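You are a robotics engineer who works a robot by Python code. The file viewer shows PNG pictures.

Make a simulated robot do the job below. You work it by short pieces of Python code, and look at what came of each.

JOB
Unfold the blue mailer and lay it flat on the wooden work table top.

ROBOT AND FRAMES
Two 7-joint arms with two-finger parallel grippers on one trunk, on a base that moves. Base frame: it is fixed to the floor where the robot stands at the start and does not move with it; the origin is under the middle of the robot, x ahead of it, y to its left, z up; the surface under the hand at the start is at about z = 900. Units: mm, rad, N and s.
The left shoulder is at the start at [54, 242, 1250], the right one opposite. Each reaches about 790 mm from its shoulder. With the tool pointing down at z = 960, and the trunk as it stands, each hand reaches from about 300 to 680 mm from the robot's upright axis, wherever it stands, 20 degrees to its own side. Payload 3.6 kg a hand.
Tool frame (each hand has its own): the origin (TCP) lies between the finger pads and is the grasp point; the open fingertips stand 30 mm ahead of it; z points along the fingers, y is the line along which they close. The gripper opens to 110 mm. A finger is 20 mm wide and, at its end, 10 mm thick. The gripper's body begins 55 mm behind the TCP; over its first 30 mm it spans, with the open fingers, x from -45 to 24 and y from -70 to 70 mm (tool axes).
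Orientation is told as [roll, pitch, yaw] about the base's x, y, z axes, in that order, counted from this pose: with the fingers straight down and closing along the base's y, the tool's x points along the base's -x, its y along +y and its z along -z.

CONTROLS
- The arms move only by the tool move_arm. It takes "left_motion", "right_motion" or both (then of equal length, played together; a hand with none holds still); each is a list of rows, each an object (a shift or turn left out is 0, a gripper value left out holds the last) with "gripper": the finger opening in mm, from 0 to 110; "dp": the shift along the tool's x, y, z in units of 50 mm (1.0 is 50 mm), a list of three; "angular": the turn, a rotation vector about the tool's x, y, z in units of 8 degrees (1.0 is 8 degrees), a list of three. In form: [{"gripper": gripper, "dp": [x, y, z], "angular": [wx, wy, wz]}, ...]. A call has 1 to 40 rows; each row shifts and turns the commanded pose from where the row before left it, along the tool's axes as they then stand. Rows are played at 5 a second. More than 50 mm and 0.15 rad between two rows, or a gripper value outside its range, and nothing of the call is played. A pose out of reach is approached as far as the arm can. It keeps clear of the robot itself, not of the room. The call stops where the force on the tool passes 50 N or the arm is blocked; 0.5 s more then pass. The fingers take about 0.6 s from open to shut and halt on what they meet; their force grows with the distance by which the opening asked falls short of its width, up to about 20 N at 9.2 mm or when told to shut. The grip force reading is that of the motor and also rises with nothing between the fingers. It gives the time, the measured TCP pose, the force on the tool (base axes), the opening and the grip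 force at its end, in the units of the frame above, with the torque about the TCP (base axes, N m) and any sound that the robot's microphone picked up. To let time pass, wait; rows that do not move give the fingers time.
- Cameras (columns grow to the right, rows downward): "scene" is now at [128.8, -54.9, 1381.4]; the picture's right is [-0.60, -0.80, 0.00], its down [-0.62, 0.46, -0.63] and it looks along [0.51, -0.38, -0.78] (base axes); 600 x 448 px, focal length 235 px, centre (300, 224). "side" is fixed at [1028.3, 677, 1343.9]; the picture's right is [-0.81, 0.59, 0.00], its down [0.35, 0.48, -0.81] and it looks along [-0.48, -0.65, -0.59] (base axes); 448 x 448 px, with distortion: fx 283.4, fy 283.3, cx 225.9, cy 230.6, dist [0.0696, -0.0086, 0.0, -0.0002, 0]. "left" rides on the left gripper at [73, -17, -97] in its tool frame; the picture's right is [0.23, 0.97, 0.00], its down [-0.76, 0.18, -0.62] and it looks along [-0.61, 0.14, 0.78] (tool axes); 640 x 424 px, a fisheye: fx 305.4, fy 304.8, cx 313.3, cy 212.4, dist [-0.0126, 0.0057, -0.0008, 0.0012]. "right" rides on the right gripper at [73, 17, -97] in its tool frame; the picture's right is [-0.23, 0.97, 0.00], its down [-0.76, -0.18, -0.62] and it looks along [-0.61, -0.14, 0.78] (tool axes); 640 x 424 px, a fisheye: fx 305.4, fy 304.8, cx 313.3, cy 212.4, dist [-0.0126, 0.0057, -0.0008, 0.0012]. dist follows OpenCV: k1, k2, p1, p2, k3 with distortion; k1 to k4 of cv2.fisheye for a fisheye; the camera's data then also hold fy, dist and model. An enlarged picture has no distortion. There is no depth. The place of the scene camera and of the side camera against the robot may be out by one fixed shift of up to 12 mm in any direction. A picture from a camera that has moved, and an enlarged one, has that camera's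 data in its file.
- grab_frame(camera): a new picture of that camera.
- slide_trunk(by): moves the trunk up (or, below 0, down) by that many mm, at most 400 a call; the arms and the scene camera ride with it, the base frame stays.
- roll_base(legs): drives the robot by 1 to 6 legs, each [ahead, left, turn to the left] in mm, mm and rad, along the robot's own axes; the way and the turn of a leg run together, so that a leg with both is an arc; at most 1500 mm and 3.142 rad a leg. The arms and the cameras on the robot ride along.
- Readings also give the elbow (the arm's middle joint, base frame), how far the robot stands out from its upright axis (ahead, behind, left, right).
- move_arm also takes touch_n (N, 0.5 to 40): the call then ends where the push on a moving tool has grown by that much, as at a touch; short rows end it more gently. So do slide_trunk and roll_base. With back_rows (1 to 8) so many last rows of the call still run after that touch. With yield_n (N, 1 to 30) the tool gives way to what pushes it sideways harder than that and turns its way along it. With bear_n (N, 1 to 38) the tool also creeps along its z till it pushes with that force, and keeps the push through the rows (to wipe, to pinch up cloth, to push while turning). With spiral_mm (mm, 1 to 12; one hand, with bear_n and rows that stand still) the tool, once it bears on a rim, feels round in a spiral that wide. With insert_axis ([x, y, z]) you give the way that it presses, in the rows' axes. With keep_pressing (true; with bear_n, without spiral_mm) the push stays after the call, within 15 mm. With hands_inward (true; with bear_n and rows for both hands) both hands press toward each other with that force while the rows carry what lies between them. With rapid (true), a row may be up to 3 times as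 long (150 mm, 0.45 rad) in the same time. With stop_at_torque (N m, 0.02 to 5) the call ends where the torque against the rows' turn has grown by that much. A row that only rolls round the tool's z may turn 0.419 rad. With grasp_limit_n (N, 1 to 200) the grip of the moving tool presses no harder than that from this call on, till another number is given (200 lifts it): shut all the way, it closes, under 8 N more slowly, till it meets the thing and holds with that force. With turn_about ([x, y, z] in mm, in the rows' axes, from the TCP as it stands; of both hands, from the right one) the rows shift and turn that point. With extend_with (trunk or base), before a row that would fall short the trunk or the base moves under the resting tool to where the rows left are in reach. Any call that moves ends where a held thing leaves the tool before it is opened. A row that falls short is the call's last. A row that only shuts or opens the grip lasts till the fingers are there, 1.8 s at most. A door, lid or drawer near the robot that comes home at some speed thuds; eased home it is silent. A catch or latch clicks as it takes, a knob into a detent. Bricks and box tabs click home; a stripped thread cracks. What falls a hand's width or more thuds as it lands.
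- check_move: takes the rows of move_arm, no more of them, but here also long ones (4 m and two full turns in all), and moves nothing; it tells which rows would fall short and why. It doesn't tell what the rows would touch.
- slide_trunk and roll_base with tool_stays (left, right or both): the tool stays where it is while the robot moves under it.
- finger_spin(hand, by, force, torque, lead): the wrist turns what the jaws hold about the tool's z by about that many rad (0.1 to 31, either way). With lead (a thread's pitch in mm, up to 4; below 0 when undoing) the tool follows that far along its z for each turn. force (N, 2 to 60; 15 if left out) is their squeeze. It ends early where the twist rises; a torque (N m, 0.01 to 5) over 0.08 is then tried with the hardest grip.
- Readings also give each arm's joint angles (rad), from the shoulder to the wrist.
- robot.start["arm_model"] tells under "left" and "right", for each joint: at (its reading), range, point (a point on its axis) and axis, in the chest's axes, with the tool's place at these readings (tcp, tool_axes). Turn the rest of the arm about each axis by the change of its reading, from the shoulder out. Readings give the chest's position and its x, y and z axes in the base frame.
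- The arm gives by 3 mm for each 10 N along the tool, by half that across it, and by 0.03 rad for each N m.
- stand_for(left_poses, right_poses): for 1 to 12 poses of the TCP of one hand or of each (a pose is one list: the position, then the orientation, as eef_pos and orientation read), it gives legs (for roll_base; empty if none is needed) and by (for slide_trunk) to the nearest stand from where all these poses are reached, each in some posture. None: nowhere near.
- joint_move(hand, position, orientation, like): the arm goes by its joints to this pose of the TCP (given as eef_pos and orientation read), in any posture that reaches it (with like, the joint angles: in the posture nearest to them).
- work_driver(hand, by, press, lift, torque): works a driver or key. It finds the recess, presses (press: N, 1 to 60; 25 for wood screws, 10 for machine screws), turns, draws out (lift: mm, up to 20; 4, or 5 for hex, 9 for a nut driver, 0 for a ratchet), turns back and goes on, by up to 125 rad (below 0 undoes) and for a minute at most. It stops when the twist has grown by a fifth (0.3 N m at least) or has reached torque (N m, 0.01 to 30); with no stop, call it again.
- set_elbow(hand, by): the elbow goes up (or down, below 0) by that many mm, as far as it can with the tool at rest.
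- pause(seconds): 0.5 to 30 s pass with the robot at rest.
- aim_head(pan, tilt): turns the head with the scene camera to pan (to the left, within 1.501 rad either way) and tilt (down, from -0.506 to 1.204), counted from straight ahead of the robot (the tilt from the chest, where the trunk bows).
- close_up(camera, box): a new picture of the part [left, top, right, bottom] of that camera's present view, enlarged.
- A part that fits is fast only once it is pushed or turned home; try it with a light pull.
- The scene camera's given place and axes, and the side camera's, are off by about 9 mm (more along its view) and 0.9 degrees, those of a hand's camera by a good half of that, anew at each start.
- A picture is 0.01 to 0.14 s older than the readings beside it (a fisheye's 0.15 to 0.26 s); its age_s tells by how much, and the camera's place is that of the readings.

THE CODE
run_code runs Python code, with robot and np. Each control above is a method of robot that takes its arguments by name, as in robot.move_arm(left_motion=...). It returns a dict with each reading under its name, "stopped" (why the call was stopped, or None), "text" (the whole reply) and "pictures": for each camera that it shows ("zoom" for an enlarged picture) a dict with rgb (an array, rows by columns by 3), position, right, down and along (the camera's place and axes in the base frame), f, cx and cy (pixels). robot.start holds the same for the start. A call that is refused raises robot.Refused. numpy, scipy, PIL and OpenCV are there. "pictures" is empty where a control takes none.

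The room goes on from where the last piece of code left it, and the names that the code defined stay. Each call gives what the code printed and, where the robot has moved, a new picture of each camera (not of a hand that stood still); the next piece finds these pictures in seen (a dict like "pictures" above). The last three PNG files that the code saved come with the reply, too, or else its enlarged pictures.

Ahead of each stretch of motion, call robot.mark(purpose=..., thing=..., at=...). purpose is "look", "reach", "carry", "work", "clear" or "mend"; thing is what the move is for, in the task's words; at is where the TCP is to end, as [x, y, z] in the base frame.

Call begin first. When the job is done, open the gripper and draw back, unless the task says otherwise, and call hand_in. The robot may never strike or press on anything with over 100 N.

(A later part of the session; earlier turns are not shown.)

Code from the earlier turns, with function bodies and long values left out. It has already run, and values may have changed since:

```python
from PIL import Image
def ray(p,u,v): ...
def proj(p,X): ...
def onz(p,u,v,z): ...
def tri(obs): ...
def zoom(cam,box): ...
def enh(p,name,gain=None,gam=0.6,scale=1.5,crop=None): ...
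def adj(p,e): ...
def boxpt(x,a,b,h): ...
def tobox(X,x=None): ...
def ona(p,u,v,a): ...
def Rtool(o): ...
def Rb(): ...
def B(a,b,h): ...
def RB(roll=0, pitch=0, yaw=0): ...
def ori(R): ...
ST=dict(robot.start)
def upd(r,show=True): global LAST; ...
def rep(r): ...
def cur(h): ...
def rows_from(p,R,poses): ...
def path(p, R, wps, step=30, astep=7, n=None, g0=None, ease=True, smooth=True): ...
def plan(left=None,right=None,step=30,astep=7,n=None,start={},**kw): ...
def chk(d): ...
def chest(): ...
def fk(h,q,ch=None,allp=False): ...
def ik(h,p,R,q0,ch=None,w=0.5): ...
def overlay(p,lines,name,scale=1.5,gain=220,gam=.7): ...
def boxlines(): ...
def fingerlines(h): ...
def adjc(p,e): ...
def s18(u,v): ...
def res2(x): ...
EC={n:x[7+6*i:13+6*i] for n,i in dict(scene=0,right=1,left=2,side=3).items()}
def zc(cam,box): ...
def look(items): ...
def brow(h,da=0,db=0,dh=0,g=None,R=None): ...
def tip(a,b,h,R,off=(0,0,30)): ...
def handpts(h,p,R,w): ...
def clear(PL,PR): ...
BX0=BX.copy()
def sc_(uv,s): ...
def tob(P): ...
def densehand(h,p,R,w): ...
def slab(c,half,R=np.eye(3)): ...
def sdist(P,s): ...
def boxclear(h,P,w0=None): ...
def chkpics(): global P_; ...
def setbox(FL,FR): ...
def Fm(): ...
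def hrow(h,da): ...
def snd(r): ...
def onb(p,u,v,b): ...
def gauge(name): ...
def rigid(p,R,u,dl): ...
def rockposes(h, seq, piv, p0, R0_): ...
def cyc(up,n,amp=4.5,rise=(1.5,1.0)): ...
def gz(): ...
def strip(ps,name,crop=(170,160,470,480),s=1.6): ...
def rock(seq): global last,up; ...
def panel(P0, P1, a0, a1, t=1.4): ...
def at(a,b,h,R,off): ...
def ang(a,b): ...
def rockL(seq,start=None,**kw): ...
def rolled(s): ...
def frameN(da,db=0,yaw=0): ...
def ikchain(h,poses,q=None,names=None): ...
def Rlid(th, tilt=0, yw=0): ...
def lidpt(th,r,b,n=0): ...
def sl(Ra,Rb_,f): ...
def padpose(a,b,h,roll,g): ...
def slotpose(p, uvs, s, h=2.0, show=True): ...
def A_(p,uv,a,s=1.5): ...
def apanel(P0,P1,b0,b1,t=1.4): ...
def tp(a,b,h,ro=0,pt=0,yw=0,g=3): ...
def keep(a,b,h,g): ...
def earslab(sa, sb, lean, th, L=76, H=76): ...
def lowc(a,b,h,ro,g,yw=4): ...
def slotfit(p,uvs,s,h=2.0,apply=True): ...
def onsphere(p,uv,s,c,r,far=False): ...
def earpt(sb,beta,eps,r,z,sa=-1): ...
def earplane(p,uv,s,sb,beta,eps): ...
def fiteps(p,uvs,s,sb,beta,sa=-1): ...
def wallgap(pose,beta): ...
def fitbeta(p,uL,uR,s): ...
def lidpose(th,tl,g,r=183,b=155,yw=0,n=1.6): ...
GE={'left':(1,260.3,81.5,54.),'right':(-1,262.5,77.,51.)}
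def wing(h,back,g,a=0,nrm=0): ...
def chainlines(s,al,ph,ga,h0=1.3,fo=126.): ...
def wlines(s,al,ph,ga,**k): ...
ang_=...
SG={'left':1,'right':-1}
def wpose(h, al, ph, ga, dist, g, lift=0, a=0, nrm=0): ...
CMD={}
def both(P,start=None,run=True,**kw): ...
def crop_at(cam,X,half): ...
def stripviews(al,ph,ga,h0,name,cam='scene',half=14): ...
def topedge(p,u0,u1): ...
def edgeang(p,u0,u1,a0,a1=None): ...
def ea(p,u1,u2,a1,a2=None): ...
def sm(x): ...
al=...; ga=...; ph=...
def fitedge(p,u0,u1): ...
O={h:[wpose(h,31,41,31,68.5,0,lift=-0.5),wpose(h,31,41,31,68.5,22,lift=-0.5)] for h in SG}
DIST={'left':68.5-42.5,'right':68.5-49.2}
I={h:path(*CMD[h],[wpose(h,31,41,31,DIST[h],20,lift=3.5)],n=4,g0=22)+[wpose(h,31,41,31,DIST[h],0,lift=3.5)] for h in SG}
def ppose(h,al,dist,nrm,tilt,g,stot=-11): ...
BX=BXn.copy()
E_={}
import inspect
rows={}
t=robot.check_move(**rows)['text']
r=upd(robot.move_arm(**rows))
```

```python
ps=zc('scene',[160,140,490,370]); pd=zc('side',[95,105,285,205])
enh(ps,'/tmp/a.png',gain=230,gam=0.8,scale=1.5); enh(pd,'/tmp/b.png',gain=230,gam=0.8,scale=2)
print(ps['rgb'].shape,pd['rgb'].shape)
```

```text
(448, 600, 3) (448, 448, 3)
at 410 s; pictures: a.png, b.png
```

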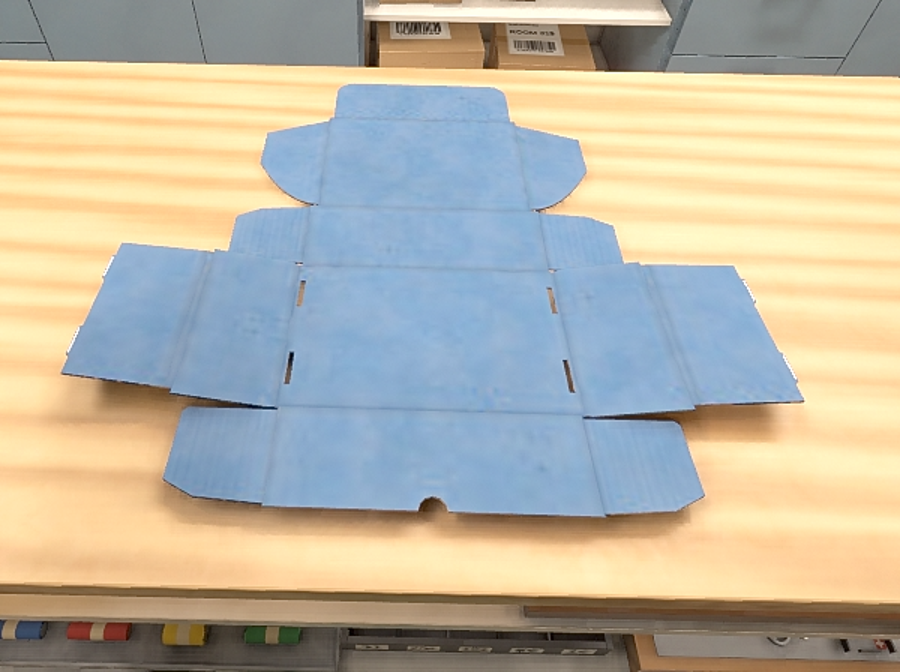

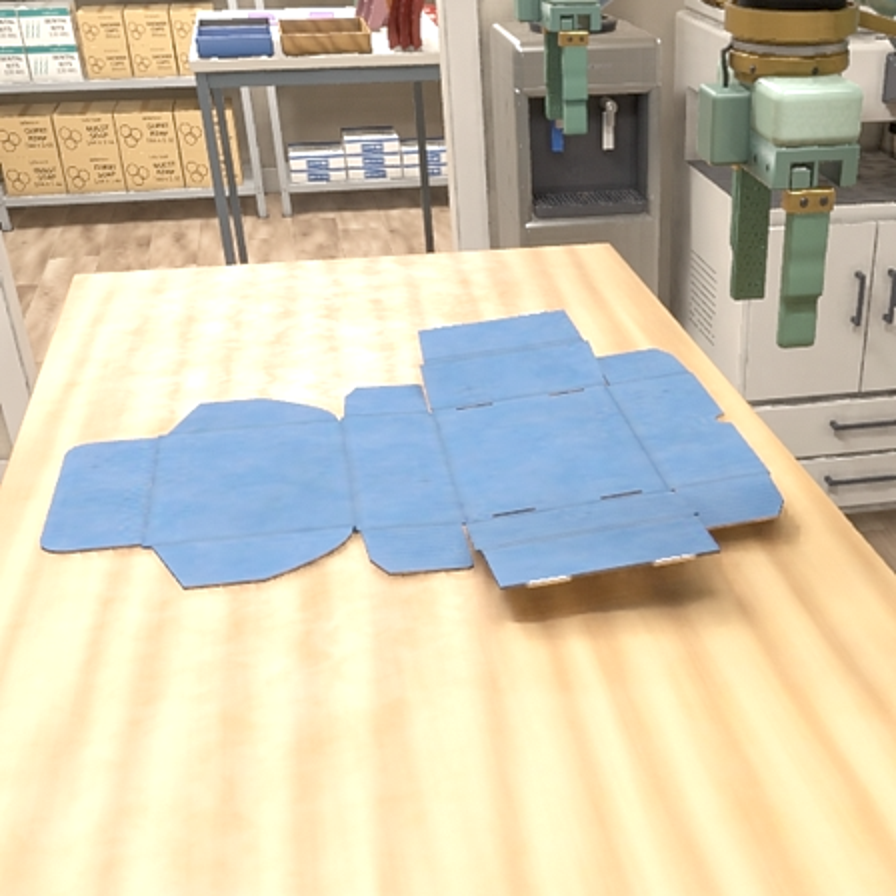

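```python
pts={'Ltip front':((62,373),(719,551)),'Ltip far':((122,243),(503,588)),'Rtip front':((804,402),(564,310)),'Rtip far':((736,266),(419,331)),
'floor FL':((277,408),(672,489)),'floor FR':((584,417),(606,384)),'floor BL':((299,265),(465,525)),'floor BR':((553,270),(431,409)),
'frontwall L':((264,505),(770,473)),'frontwall R':((605,516),(700,375)),'lidL':((330,120),(148,546)),'lidR':((512,123),(160,436)),'lid hinge L':((313,206),(356,528)),'lid hinge R':((538,210),(342,418)),
'flapL':((267,132),(185,588)),'flapR':((579,141),(201,404)),'Lridge front':((171,394),(698,513)),'Rridge front':((695,409),(588,341))}
for k,(a,b) in pts.items():
    X,e=tri([(ps,*sc_(a,1.5)),(pd,*sc_(b,2))]);print(k,np.round(tobox(X),1),np.round(e,1))
```

```text
Ltip front [-70.6 292.9  39. ] [1.4 1.4]
Ltip far [ 79.3 294.6  27.8] [0.5 0.5]
Rtip front [ -72.  -293.9   33.2] [0.2 0.2]
Rtip far [  77.9 -295.    21.4] [0.8 0.8]
floor FL [-81.1 123.2  12.1] [0.8 0.8]
floor FR [ -80.3 -125.    12.7] [0.5 0.5]
floor BL [ 84.6 126.4  -2.2] [1.1 1.1]
floor BR [  84.7 -126.1    0.6] [0.1 0.1]
frontwall L [-162.   120.7   18. ] [0.1 0.1]
frontwall R [-165.8 -121.6   19.1] [4.5 4.5]
lidL [322.3 116.4  -1.4] [0.7 0.7]
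lidR [ 325.  -110.2   -0.8] [0.4 0.4]
lid hinge L [167.5 120.9   0.2] [1.4 1.4]
lid hinge R [ 166.9 -121.3    1.1] [1.3 1.3]
flapL [293.4 191.   -1.3] [0.1 0.1]
flapR [ 292.4 -187.5   -1.2] [0.2 0.2]
Lridge front [-79.8 206.1  27.9] [1.3 1.3]
Rridge front [ -79.2 -208.3   27.9] [0.5 0.5]
at 410 s; pictures: none, as the robot has not moved
```

```python
r=upd(robot.pause(seconds=4),show=False);print(snd(r))
ps2=zc('scene',[160,140,490,370]); pd2=zc('side',[95,105,285,205])
import cv2
def bluemask(p):
    a=p['rgb'].astype(int);return (a[...,2]-a[...,0]>35)
for p,q,y0 in((ps,ps2,50),(pd,pd2,150)):
    m1,m2=bluemask(p)[y0:],bluemask(q)[y0:];print(m1.sum(),m2.sum(),(m1^m2).sum())
enh(ps2,'/tmp/a.png',gain=230,gam=0.8,scale=1.5); enh(pd2,'/tmp/b.png',gain=230,gam=0.8,scale=2)
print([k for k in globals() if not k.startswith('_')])
```

```text
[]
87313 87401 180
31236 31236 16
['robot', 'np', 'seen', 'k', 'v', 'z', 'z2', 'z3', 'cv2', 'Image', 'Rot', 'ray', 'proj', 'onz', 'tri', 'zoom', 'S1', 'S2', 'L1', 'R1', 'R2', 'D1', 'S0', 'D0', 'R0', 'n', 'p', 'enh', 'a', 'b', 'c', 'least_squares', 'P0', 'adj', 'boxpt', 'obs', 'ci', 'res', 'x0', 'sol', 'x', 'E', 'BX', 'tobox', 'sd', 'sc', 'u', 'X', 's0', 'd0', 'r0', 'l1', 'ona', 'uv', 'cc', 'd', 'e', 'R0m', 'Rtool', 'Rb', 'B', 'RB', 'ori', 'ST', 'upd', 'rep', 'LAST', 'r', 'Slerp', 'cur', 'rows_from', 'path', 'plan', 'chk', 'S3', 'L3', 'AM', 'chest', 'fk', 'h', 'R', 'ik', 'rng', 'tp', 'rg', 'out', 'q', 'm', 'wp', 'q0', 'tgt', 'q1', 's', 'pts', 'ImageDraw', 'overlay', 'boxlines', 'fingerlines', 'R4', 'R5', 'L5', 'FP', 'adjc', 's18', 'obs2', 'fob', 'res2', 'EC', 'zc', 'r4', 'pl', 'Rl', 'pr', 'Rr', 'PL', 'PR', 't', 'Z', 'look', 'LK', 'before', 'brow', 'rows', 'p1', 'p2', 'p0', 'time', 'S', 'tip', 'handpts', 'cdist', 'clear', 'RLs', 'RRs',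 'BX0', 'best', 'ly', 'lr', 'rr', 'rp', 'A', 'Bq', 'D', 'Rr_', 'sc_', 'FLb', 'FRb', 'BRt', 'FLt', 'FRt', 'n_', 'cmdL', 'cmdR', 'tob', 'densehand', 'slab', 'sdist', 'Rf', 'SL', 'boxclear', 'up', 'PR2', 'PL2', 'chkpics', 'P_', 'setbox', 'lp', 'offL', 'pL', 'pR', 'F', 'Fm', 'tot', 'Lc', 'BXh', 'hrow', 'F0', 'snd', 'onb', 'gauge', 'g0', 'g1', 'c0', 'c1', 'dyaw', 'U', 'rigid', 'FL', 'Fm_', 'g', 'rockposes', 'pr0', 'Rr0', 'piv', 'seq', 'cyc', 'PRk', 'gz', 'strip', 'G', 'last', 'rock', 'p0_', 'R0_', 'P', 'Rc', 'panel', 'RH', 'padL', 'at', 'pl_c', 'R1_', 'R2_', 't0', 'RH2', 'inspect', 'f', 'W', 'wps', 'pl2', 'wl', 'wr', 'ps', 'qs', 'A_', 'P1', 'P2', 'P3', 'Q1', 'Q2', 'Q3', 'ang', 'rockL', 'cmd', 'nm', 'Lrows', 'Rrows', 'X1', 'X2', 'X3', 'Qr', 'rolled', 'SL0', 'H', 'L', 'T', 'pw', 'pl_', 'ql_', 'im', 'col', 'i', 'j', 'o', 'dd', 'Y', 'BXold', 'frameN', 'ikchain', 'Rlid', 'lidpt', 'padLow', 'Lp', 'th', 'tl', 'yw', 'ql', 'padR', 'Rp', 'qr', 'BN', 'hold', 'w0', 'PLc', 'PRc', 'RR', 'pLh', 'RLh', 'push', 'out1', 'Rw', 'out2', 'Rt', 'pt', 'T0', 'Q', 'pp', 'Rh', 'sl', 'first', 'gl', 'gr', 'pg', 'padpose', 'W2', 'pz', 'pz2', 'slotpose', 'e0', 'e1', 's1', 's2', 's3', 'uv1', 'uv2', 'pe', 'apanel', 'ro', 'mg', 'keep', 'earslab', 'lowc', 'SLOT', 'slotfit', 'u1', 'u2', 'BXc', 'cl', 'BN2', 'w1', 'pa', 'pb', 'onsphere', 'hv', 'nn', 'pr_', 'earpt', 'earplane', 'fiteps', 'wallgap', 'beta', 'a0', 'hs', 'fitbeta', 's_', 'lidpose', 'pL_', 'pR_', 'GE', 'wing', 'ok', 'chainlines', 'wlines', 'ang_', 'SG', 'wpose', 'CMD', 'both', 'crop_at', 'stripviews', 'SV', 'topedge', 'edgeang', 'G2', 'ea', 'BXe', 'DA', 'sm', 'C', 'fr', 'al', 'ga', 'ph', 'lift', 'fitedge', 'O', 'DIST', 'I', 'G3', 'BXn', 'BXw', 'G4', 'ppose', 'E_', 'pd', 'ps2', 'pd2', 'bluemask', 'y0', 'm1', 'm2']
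at 414 s; pictures: scene, side, a.png, b.png
```

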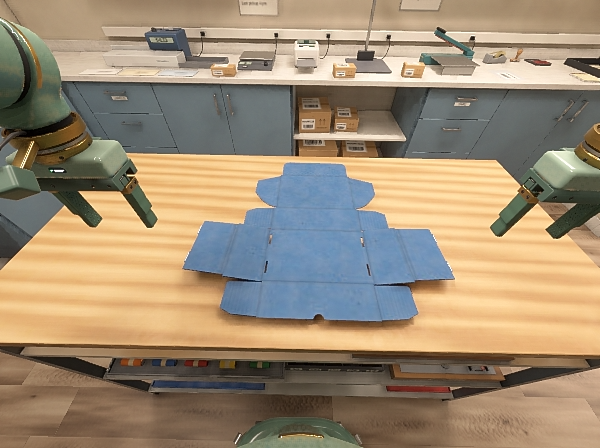

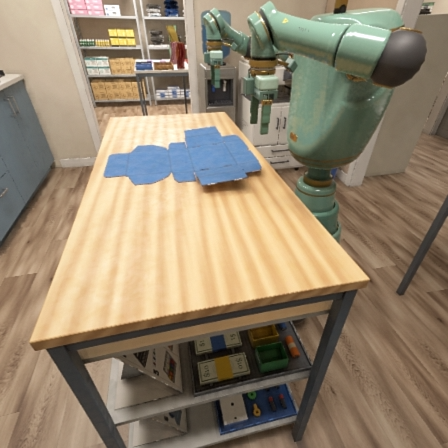

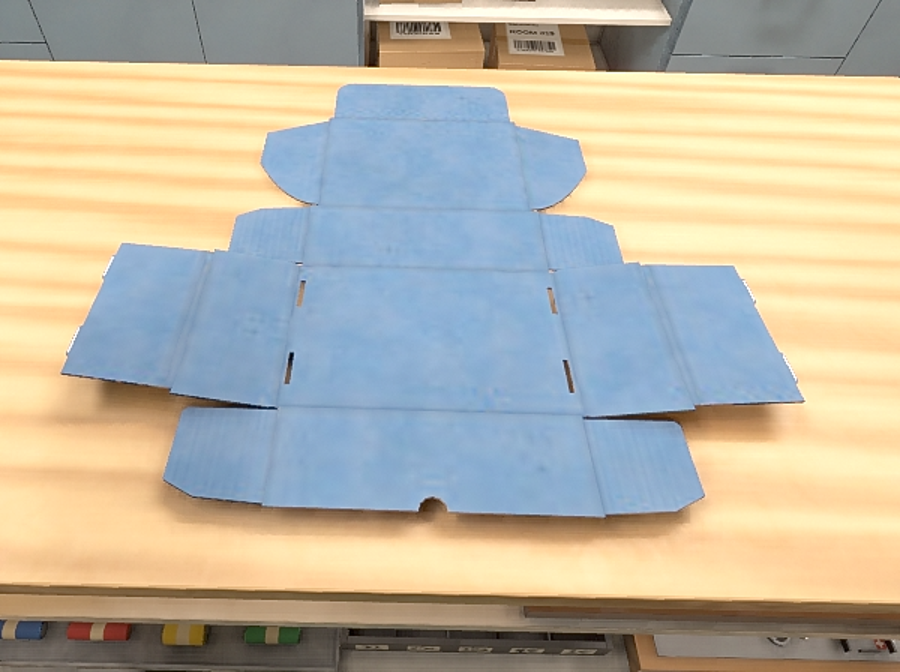

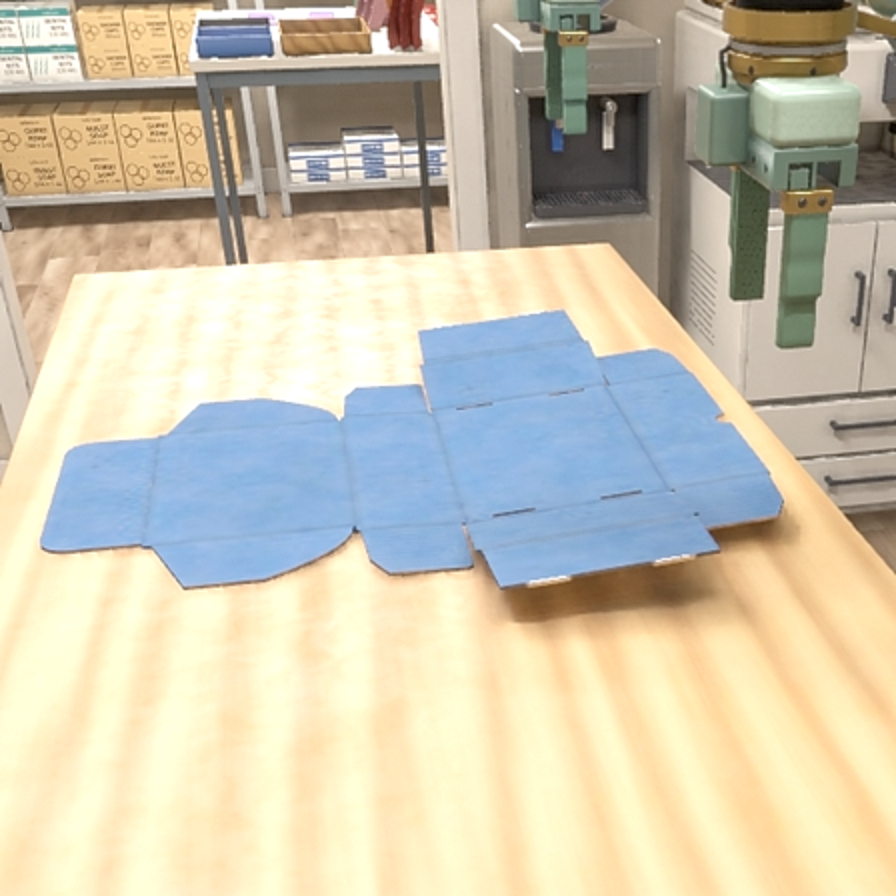

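```python
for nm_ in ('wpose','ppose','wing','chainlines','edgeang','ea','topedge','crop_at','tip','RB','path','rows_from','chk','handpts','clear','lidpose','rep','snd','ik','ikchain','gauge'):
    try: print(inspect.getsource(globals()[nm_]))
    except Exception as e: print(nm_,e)
print(al,ph,ga,BX,BX0,DIST,O,I)
print(tobox(np.array([0,0,900.])))
print({k:v for k,v in ST.items() if k not in('arm_model',)})
```

```text
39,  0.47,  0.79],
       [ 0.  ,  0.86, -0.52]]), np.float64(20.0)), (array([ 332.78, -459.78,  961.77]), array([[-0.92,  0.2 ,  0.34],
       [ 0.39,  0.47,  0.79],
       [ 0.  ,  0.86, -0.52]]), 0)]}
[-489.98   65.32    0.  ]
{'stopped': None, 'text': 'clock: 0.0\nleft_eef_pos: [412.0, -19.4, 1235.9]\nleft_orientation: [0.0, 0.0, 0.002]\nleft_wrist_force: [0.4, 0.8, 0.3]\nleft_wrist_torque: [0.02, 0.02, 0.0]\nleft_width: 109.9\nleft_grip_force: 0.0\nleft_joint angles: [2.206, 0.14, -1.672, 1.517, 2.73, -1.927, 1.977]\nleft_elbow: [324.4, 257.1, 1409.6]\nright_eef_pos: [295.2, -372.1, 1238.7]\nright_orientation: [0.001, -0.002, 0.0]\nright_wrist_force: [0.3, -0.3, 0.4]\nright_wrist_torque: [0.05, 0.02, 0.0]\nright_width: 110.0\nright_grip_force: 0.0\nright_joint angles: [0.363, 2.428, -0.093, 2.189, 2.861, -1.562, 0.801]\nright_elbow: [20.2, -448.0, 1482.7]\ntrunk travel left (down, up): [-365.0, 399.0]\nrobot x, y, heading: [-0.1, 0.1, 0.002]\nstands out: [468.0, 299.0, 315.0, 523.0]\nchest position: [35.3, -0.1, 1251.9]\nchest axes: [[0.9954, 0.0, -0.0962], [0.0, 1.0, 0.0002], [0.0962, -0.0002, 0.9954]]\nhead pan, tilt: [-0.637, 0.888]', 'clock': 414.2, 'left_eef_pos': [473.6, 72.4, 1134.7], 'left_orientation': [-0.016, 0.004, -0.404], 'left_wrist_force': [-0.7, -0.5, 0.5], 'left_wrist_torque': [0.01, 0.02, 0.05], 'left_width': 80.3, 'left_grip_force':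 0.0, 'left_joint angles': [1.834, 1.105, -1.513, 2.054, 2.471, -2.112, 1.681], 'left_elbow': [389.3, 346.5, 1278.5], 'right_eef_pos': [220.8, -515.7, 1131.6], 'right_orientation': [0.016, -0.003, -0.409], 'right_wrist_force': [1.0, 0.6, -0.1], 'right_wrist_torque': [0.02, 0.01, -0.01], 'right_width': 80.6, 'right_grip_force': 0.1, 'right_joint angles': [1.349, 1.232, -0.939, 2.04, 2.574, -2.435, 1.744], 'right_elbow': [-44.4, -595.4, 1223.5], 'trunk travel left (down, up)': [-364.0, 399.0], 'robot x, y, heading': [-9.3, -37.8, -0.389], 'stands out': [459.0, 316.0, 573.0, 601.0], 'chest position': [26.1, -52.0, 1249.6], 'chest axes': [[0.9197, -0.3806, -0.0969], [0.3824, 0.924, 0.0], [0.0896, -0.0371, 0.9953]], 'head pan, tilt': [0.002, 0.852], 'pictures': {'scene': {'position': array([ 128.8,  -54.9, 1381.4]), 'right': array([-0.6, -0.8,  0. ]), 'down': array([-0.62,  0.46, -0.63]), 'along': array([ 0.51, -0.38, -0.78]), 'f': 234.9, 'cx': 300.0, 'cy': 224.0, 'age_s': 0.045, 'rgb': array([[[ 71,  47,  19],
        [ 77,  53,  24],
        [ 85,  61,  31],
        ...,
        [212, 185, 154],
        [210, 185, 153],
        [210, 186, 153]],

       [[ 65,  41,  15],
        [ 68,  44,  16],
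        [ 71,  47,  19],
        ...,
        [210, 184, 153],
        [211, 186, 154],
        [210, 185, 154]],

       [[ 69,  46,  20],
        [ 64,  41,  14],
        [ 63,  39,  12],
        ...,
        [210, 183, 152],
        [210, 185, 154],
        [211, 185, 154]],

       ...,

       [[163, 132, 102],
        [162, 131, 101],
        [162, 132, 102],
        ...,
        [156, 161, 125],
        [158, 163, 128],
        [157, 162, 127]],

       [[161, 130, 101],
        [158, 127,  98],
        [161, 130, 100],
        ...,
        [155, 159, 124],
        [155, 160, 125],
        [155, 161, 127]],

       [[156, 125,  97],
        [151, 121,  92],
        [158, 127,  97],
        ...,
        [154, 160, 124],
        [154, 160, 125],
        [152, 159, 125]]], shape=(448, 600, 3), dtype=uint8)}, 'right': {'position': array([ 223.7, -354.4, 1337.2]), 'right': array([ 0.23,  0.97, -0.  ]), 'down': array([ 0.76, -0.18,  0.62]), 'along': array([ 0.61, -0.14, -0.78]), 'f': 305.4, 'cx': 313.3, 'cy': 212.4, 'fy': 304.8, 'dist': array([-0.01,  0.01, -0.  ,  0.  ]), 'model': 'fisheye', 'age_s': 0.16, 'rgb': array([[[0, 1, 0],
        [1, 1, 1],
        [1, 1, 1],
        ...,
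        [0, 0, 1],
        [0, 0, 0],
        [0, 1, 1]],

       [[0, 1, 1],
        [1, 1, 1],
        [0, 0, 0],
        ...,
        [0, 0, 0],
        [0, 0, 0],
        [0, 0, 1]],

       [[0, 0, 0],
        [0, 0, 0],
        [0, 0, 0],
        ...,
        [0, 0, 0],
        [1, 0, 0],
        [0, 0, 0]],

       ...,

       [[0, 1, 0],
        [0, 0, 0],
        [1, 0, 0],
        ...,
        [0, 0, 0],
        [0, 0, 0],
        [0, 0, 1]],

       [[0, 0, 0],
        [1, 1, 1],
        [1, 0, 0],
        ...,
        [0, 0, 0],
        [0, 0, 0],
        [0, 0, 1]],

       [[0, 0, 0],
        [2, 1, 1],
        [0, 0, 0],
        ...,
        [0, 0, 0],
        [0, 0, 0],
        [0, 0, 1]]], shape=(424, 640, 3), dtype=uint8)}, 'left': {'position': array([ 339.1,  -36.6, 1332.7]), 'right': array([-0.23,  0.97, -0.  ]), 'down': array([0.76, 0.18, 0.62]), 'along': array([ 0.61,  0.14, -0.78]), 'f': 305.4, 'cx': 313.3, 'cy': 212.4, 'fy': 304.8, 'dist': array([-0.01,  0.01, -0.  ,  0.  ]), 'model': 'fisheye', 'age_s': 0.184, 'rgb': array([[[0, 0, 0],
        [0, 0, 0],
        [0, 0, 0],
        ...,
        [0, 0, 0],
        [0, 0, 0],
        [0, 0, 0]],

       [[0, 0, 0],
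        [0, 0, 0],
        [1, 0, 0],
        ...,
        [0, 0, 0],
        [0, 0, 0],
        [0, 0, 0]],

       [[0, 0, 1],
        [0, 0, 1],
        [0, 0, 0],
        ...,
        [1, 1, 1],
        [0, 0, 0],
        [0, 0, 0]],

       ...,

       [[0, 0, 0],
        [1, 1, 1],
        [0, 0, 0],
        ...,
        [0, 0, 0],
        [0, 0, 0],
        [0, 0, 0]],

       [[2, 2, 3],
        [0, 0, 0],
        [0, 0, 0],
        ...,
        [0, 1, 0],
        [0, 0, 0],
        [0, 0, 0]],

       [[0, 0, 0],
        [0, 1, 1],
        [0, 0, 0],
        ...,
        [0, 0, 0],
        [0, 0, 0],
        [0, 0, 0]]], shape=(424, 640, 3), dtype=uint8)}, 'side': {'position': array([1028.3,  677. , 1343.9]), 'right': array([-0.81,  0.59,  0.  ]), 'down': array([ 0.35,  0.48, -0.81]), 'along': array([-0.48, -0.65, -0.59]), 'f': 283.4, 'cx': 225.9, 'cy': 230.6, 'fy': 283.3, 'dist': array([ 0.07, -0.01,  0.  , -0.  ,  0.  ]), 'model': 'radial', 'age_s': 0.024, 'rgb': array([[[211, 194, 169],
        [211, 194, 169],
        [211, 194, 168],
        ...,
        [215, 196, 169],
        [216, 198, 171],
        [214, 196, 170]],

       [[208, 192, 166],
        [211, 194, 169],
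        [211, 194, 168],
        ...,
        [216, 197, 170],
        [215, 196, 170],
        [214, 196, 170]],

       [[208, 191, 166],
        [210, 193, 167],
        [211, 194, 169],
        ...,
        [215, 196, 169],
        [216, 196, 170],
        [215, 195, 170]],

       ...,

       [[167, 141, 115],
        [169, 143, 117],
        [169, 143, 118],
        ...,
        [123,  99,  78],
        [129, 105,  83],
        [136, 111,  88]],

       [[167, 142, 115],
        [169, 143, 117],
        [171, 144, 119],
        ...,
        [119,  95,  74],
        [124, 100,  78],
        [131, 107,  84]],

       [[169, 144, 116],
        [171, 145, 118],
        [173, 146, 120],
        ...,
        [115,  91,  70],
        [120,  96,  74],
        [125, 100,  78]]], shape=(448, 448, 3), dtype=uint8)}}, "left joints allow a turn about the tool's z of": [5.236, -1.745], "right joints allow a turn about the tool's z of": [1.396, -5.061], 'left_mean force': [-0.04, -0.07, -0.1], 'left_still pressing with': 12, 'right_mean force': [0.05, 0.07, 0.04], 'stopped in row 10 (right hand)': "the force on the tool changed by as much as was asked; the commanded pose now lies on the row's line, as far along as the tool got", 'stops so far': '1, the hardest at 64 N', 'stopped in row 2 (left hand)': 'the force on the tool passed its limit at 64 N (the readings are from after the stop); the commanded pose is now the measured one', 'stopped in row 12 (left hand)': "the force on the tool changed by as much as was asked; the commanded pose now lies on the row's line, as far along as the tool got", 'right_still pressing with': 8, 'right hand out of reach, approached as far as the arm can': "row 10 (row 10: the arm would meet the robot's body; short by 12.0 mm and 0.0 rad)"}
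at 414 s; pictures: none, as the robot has not moved
```

```python
def desc(v,d=0):
    if isinstance(v,dict):
        if 'rgb' in v: return 'PIC%s f=%.0f pos=%s'%(v['rgb'].shape,v['f'],np.round(tobox(v['position'])))
        return {k:desc(x,d+1) for k,x in list(v.items())[:4]} if d<2 else 'dict'
    if isinstance(v,(list,tuple)): return ('list',len(v),desc(v[0],d+1) if len(v) and d<2 else '')
    if isinstance(v,np.ndarray): return v.round(1).tolist() if v.size<8 else ('arr',v.shape)
    return v if isinstance(v,(int,float,str)) else type(v).__name__
ks=[k for k in globals() if not k.startswith('_')]
for k in ks[ks.index('GE'):]: print(k,str(desc(globals()[k]))[:260])
print('---')
for k in ks[:ks.index('GE')]:
    s_=str(desc(globals()[k]))
    if 'PIC' in s_: print(k,s_[:140])
import glob,os
print(sorted([(int(os.path.getmtime(f)),f) for f in glob.glob('/tmp/*.png')+glob.glob('*.png')])[-15:])
```

```text
GE {'left': ('list', 4, 1), 'right': ('list', 4, -1)}
wing function
ok True
chainlines function
wlines function
ang_ ('list', 3, 8.5)
SG {'left': 1, 'right': -1}
wpose function
CMD {'left': ('list', 2, [541.8, 17.7, 934.1]), 'right': ('list', 2, [305.2, -527.5, 934.1])}
both function
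crop_at function
stripviews function
SV ('list', 4, 'PIC(448, 600, 3) f=3759 pos=[-331.   34.  486.]')
topedge function
edgeang function
G2 {'left': ('list', 5, ('list', 3, '')), 'right': ('list', 5, ('list', 3, ''))}
ea function
BXe [297.4, -207.6, -0.4, 166.3, 254.5, 81.1, 900.0]
DA 131.27973494025167
sm function
C {'left': ('list', 15, ('list', 3, '')), 'right': ('list', 15, ('list', 3, ''))}
fr 1.0
al 31.0
ga 31.0
ph 41.0
lift 1.5
fitedge function
O {'left': ('list', 2, ('list', 3, '')), 'right': ('list', 2, ('list', 3, ''))}
DIST {'left': 26.0, 'right': 19.299999999999997}
I {'left': ('list', 5, ('list', 3, '')), 'right': ('list', 5, ('list', 3, ''))}
G3 {'left': ('list', 5, ('list', 3, '')), 'right': ('list', 5, ('list', 3, ''))}
BXn [423.5, -254.9, -0.4, 166.3, 254.5, 81.1, 900.0]
BXw [418.2, -259.0, -0.4, 166.3, 254.5, 81.1, 900.0]
G4 {'left': ('list', 3, ('list', 3, '')), 'right': ('list', 3, ('list', 3, ''))}
ppose function
E_ {'left': ('list', 23, ('list', 3, '')), 'right': ('list', 23, ('list', 3, ''))}
pd PIC(448, 448, 3) f=676 pos=[ 182. 1101.  444.]
ps2 PIC(448, 600, 3) f=427 pos=[-331.   34.  485.]
pd2 PIC(448, 448, 3) f=676 pos=[ 182. 1101.  444.]
bluemask function
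y0 150
m1 ('arr', (298, 448))
m2 ('arr', (298, 448))
nm_ clear
desc function
---
seen {'scene': 'PIC(448, 600, 3) f=235 pos=[-332.   30.  484.]', 'right': 'PIC(424, 640, 3) f=305 pos=[-154. -303.  330.]', 'left': 'PIC(424, 640
z2 {'stopped': 'NoneType', 'text': '3.47 times; it has an f, cx and cy of its own', '3.47 times; it has an f, cx and cy of its own': '', 'pictu
z3 {'stopped': 'NoneType', 'text': '6.00 times; it has an f, cx and cy of its own', '6.00 times; it has an f, cx and cy of its own': '', 'pictu
S1 PIC(448, 600, 3) f=1002 pos=[-350.   66.  481.]
L1 PIC(640, 640, 3) f=310 pos=[-164.  167.  433.]
R2 PIC(640, 640, 3) f=1060 pos=[-144. -171.  437.]
D1 PIC(448, 448, 3) f=1699 pos=[ 184. 1096.  444.]
S0 PIC(448, 600, 3) f=458 pos=[-350.   66.  481.]
D0 PIC(448, 448, 3) f=935 pos=[ 184. 1096.  444.]
R0 PIC(640, 640, 3) f=442 pos=[-144. -171.  437.]
p PIC(448, 448, 3) f=676 pos=[ 182. 1101.  444.]
sd PIC(448, 448, 3) f=283 pos=[ 180. 1099.  444.]
sc PIC(448, 600, 3) f=235 pos=[-350.   72.  487.]
s0 PIC(448, 600, 3) f=458 pos=[-350.   72.  487.]
d0 PIC(448, 448, 3) f=935 pos=[ 180. 1099.  444.]
r0 PIC(640, 640, 3) f=442 pos=[-142. -171.  433.]
l1 PIC(640, 640, 3) f=310 pos=[-165.  165.  433.]
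cc PIC(448, 448, 3) f=560 pos=[ 180. 1099.  444.]
S3 PIC(448, 600, 3) f=854 pos=[-332.   30.  485.]
L3 PIC(640, 640, 3) f=623 pos=[-142.   -5.  433.]
q PIC(448, 448, 3) f=676 pos=[ 182. 1101.  444.]
R4 PIC(640, 640, 3) f=282 pos=[-117. -138.  305.]
R5 PIC(640, 640, 3) f=313 pos=[-117. -138.  305.]
L5 PIC(640, 640, 3) f=337 pos=[-142.   -5.  433.]
r4 PIC(640, 640, 3) f=282 pos=[-112. -143.  298.]
LK {0: 'PIC(640, 640, 3) f=568 pos=[-77. -85. 182.]', 1: 'PIC(448, 600, 3) f=957 pos=[-332.   34.  486.]'}
before PIC(640, 640, 3) f=568 pos=[-77. -84. 177.]
p1 PIC(448, 448, 3) f=1819 pos=[ 182. 1101.  444.]
p2 PIC(640, 640, 3) f=2388 pos=[-82.   9. 122.]
S PIC(448, 600, 3) f=723 pos=[-331.   33.  486.]
Rr_ PIC(640, 640, 3) f=260 pos=[-171.  -48.  163.]
P_ ('list', 3, 'PIC(448, 600, 3) f=2105 pos=[-331.   34.  485.]')
Lc PIC(640, 640, 3) f=336 pos=[-77. 108. 134.]
g0 PIC(640, 640, 3) f=2388 pos=[-70. 107. 136.]
g1 PIC(640, 640, 3) f=2388 pos=[-69. 109. 135.]
Rc PIC(640, 640, 3) f=539 pos=[-85. -89. 230.]
ps PIC(448, 600, 3) f=427 pos=[-331.   34.  485.]
qs PIC(448, 448, 3) f=676 pos=[ 182. 1101.  444.]
pw PIC(448, 600, 3) f=235 pos=[-331.   33.  486.]
pl_ PIC(448, 600, 3) f=601 pos=[-331.   34.  485.]
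ql_ PIC(448, 448, 3) f=1047 pos=[ 182. 1101.  444.]
gl PIC(424, 640, 3) f=305 pos=[-19. 332. 117.]
gr PIC(424, 640, 3) f=305 pos=[-157.  148.   74.]
pz PIC(640, 640, 3) f=1521 pos=[-181.  194.  163.]
pz2 PIC(448, 600, 3) f=3759 pos=[-331.   34.  485.]
pe PIC(448, 600, 3) f=1238 pos=[-331.   34.  485.]
pa PIC(448, 600, 3) f=1754 pos=[-331.   34.  487.]
pb PIC(640, 640, 3) f=674 pos=[-223.  153.  197.]
pr_ PIC(448, 600, 3) f=1754 pos=[-331.   34.  485.]
pL_ PIC(448, 600, 3) f=1108 pos=[-332.   34.  486.]
pR_ PIC(448, 600, 3) f=1108 pos=[-332.   34.  486.]
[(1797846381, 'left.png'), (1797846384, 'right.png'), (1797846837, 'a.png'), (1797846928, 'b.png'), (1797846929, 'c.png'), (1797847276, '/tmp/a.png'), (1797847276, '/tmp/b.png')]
at 414 s; pictures: none, as the robot has not moved
```

```python
print(os.getcwd(),ang_,GE)
for h in SG:
    print(h)
    for p_,R_,g_ in E_[h][::2]+[E_[h][-1]]:
        f_=p_+R_@np.array([0,-SG[h]*g_/2,30.]);print(np.round(tobox(f_),1),round(float(np.degrees(np.arccos(-R_[2,2]))),1),round(float(g_)))
    break
for n_,o_ in(('a.png','/tmp/oa.png'),('b.png','/tmp/ob.png'),('c.png','/tmp/oc.png')): Image.open(n_).save(o_)
```

```text
/workdir/runs/start0 (8.5, 30, 51) {'left': (1, 260.3, 81.5, 54.0), 'right': (-1, 262.5, 77.0, 51.0)}
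left
[ -4.4 161.6  80.2] 61.9 0
[ -4.5 176.1  70.3] 63.6 0
[ -4.6 188.6  56.7] 65.4 0
[ -4.6 188.6  59.5] 66.0 18
[ -0.5 211.3  69.2] 63.7 23
[  0.1 239.7  80. ] 55.0 31
[  0.  255.6  72.8] 45.3 38
[  0.  263.4  59.9] 35.6 42
[ -0.  268.   45.2] 25.9 44
[ -0.  272.   27.3] 16.2 44
[  0.  274.8  12. ] 6.5 44
[ -0.  274.7   4.4] 0.8 44
[ -0.  274.7   4.4] 0.8 44
at 414 s; pictures: oa.png, ob.png, oc.png
```

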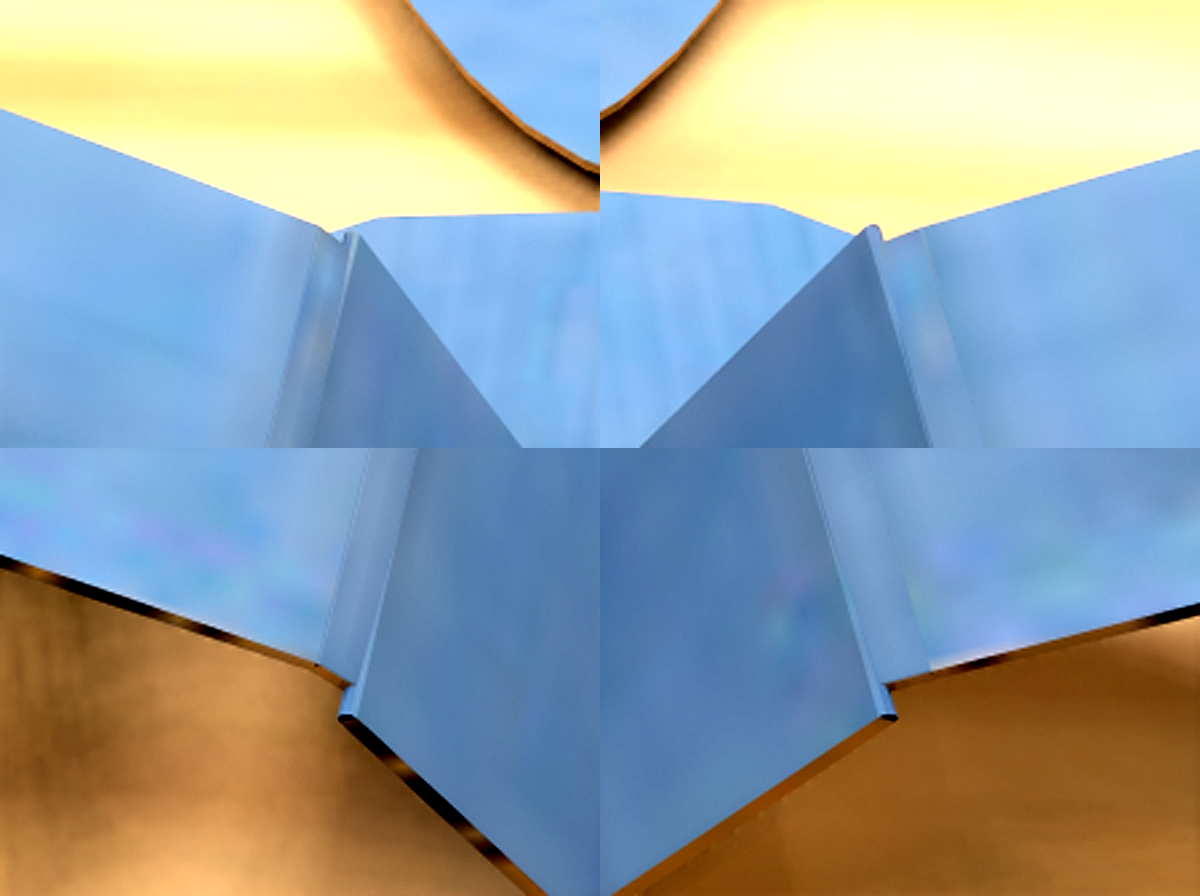

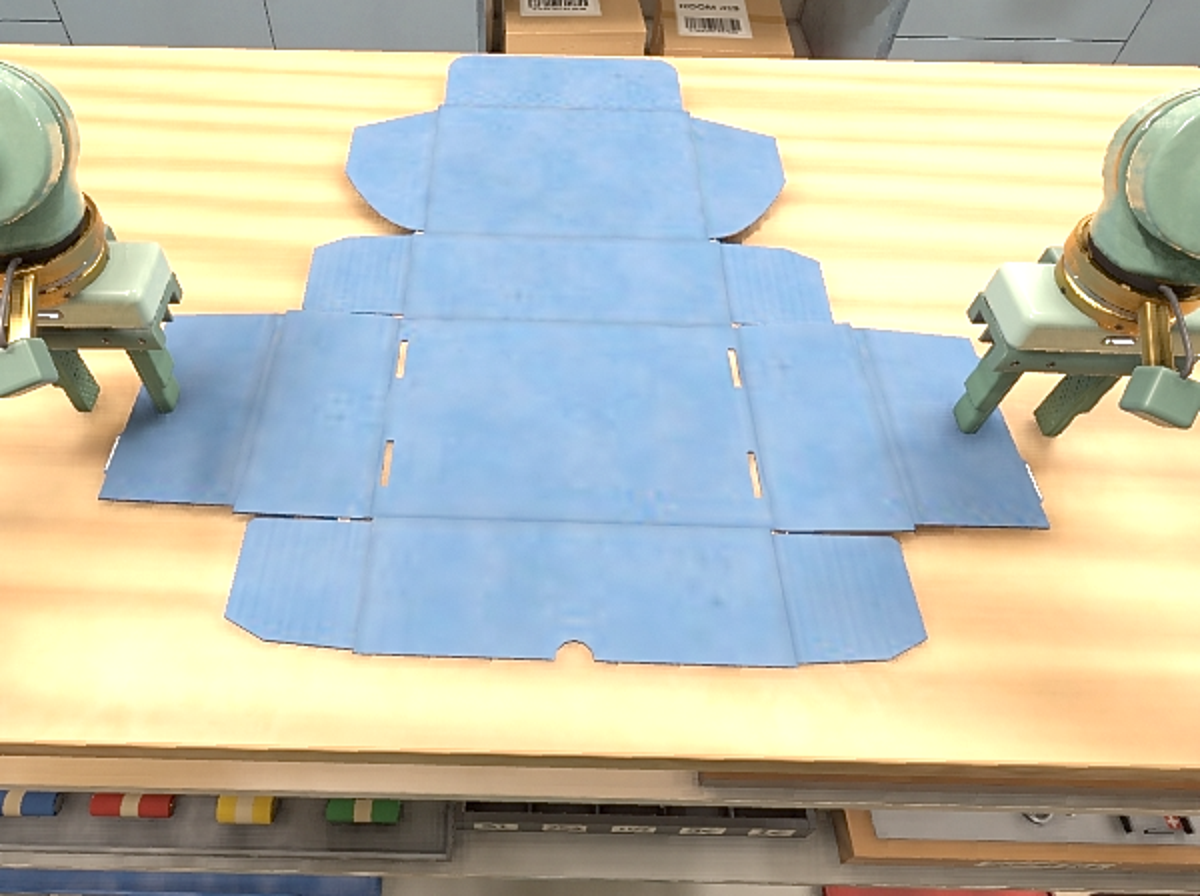

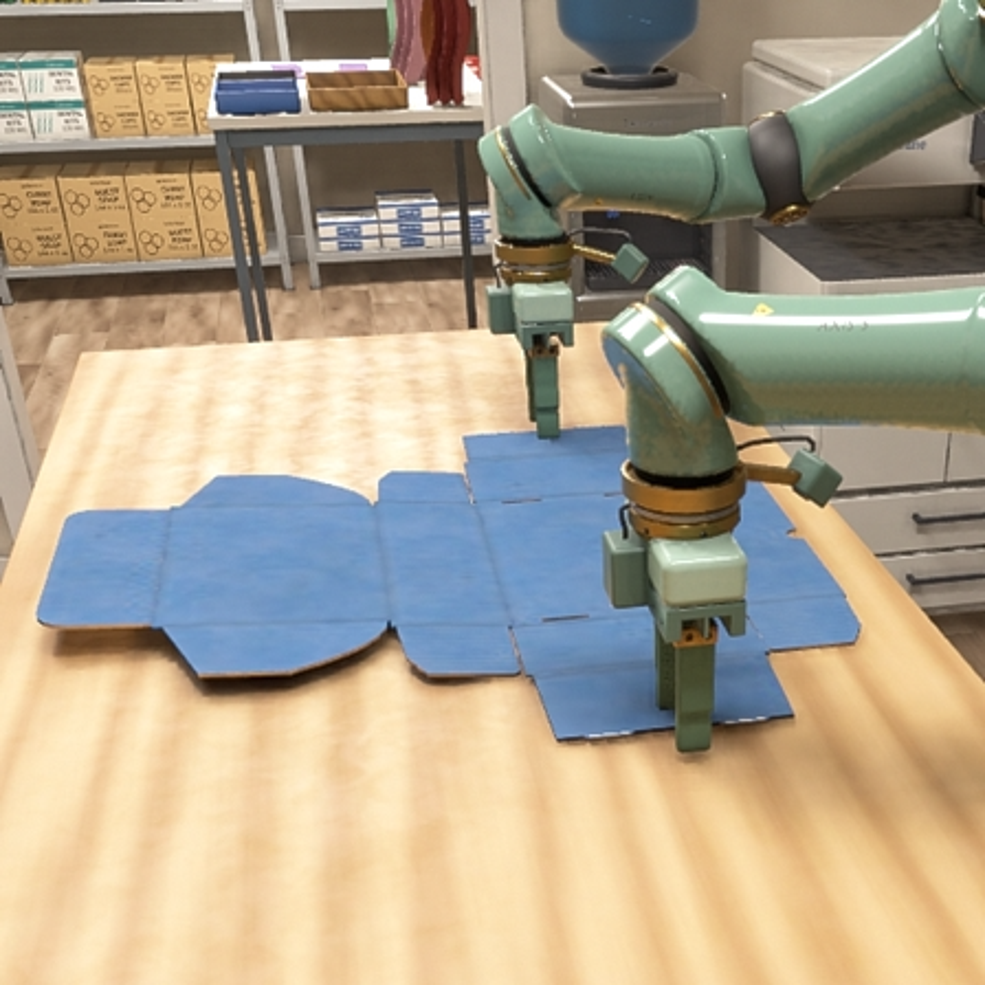

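```python
pl0,Rl0=cur('left')
def longrows(h,poses):
    p,R=cur(h);return rows_from(p,R,poses)
for tilt in (25,35,45):
  for aa in (290,312):
    R=RB(pitch=-tilt,yaw=0)
    zdir=Rb().T@R[:,2]
    P=tip(aa,170,1,R,off=(10,0,30))
    t=robot.check_move(left_motion=longrows('left',path(pl0,Rl0,[(P+np.array([0,0,40]),R,0),(P,R,0)],n=6,g0=80)))['text']
    print(tilt,aa,zdir.round(2),tobox(P).round(),t)
```

```text
25 290 [ 0.42  0.   -0.91] [286. 170.  32.] left hand would fall short: row 4, 5, 6 (row 4: the arm is stretched; short by 77.0 mm and 0.087 rad; the last pose is in reach with the trunk moved by -150.0 mm; with extend_with the robot looks for a place from which the rows are in reach)
25 312 [ 0.42  0.   -0.91] [308. 170.  32.] left hand would fall short: row 3, 4, 5, 6 (row 3: the arm is stretched; short by 16.0 mm and 0.017 rad; the last pose is in reach with the trunk moved by -200.0 mm; with extend_with the robot looks for a place from which the rows are in reach)
35 290 [ 0.57  0.   -0.82] [281. 170.  31.] left hand would fall short: row 4, 5, 6 (row 4: the arm is stretched; short by 31.0 mm and 0.052 rad; the last pose is in reach with the trunk moved by -200.0 mm; with extend_with the robot looks for a place from which the rows are in reach)
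35 312 [ 0.57  0.   -0.82] [303. 170.  31.] left hand would fall short: row 4, 5, 6 (row 4: the arm is stretched; short by 68.0 mm and 0.105 rad; the last pose is in reach with the trunk moved by -250.0 mm; with extend_with the robot looks for a place from which the rows are in reach)
45 290 [ 0.71  0.   -0.71] [276. 170.  29.] left hand would fall short: row 6 (row 6: the arm is stretched; short by 35.0 mm and 0.0 rad; the last pose is in reach with the trunk moved by -100.0 mm; with extend_with the robot looks for a place from which the rows are in reach)
45 312 [ 0.71  0.   -0.71] [298. 170.  29.] left hand would fall short: row 4, 5, 6 (row 4: the arm is stretched; short by 22.0 mm and 0.052 rad; the last pose is in reach with the trunk moved by -150.0 mm; with extend_with the robot looks for a place from which the rows are in reach)
at 414 s; pictures: scene, side
```

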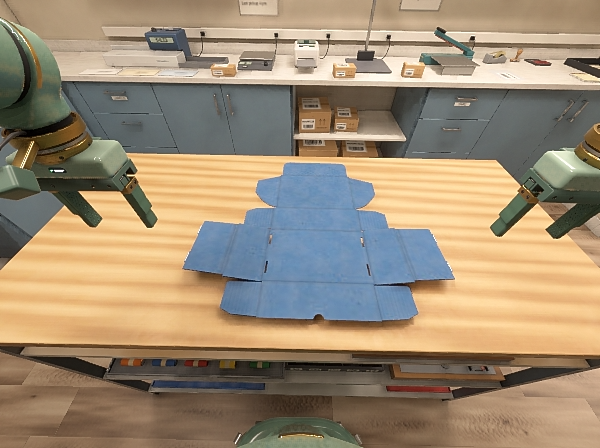

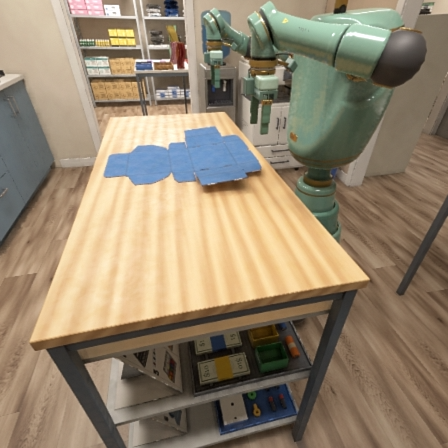

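```python
gs=adjc(robot.grab_frame(camera='side')['pictures']['side'],EC['side']);gc=adjc(robot.grab_frame(camera='scene')['pictures']['scene'],EC['scene'])
def fl(p,u,v,z=0):
    o,d=ray(p,u,v);X=o+d*(z-o[2])/d[2];return tobox(X).round()
for nm_,uv in dict(leg=(402,294),cab1=(289,168),cab2=(268,170),corner_r=(447,300),corner_r2=(447,200),far=(400,130)).items(): print(nm_,fl(gs,*uv))
for nm_,uv in dict(shelf=(300,393),chest=(300,420),l=(150,393)).items(): print(nm_,fl(gc,*uv),fl(gc,*uv,z=150))
A1=crop_at('scene',B(-120,165,15),30);A2=crop_at('scene',B(-120,-165,15),30)
D1_=crop_at('side',B(-120,165,15),22);D2_=crop_at('side',B(-120,-165,15),22)
Image.fromarray(np.hstack([A1['rgb'],A2['rgb']])).save('/tmp/a.png')
Image.fromarray(np.hstack([D1_['rgb'],D2_['rgb']])).resize((1344,672),Image.BICUBIC).save('/tmp/b.png')
enh(zc('side',[250,60,448,330]),'/tmp/c.png',gain=230,gam=.8,scale=2)
```

```text
leg [-1121.   166.  -900.]
cab1 [-1182. -1720.  -900.]
cab2 [ -931. -1720.  -900.]
corner_r [-1340.   254.  -900.]
corner_r2 [-2286.  -732.  -900.]
far [-3289. -2621.  -900.]
shelf [-185.   27. -900.] [-201.   27. -750.]
chest [-285.   23. -900.] [-290.   24. -750.]
l [-209.  745. -900.] [-222.  668. -750.]
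at 414 s; pictures: a.png, b.png, c.png
```

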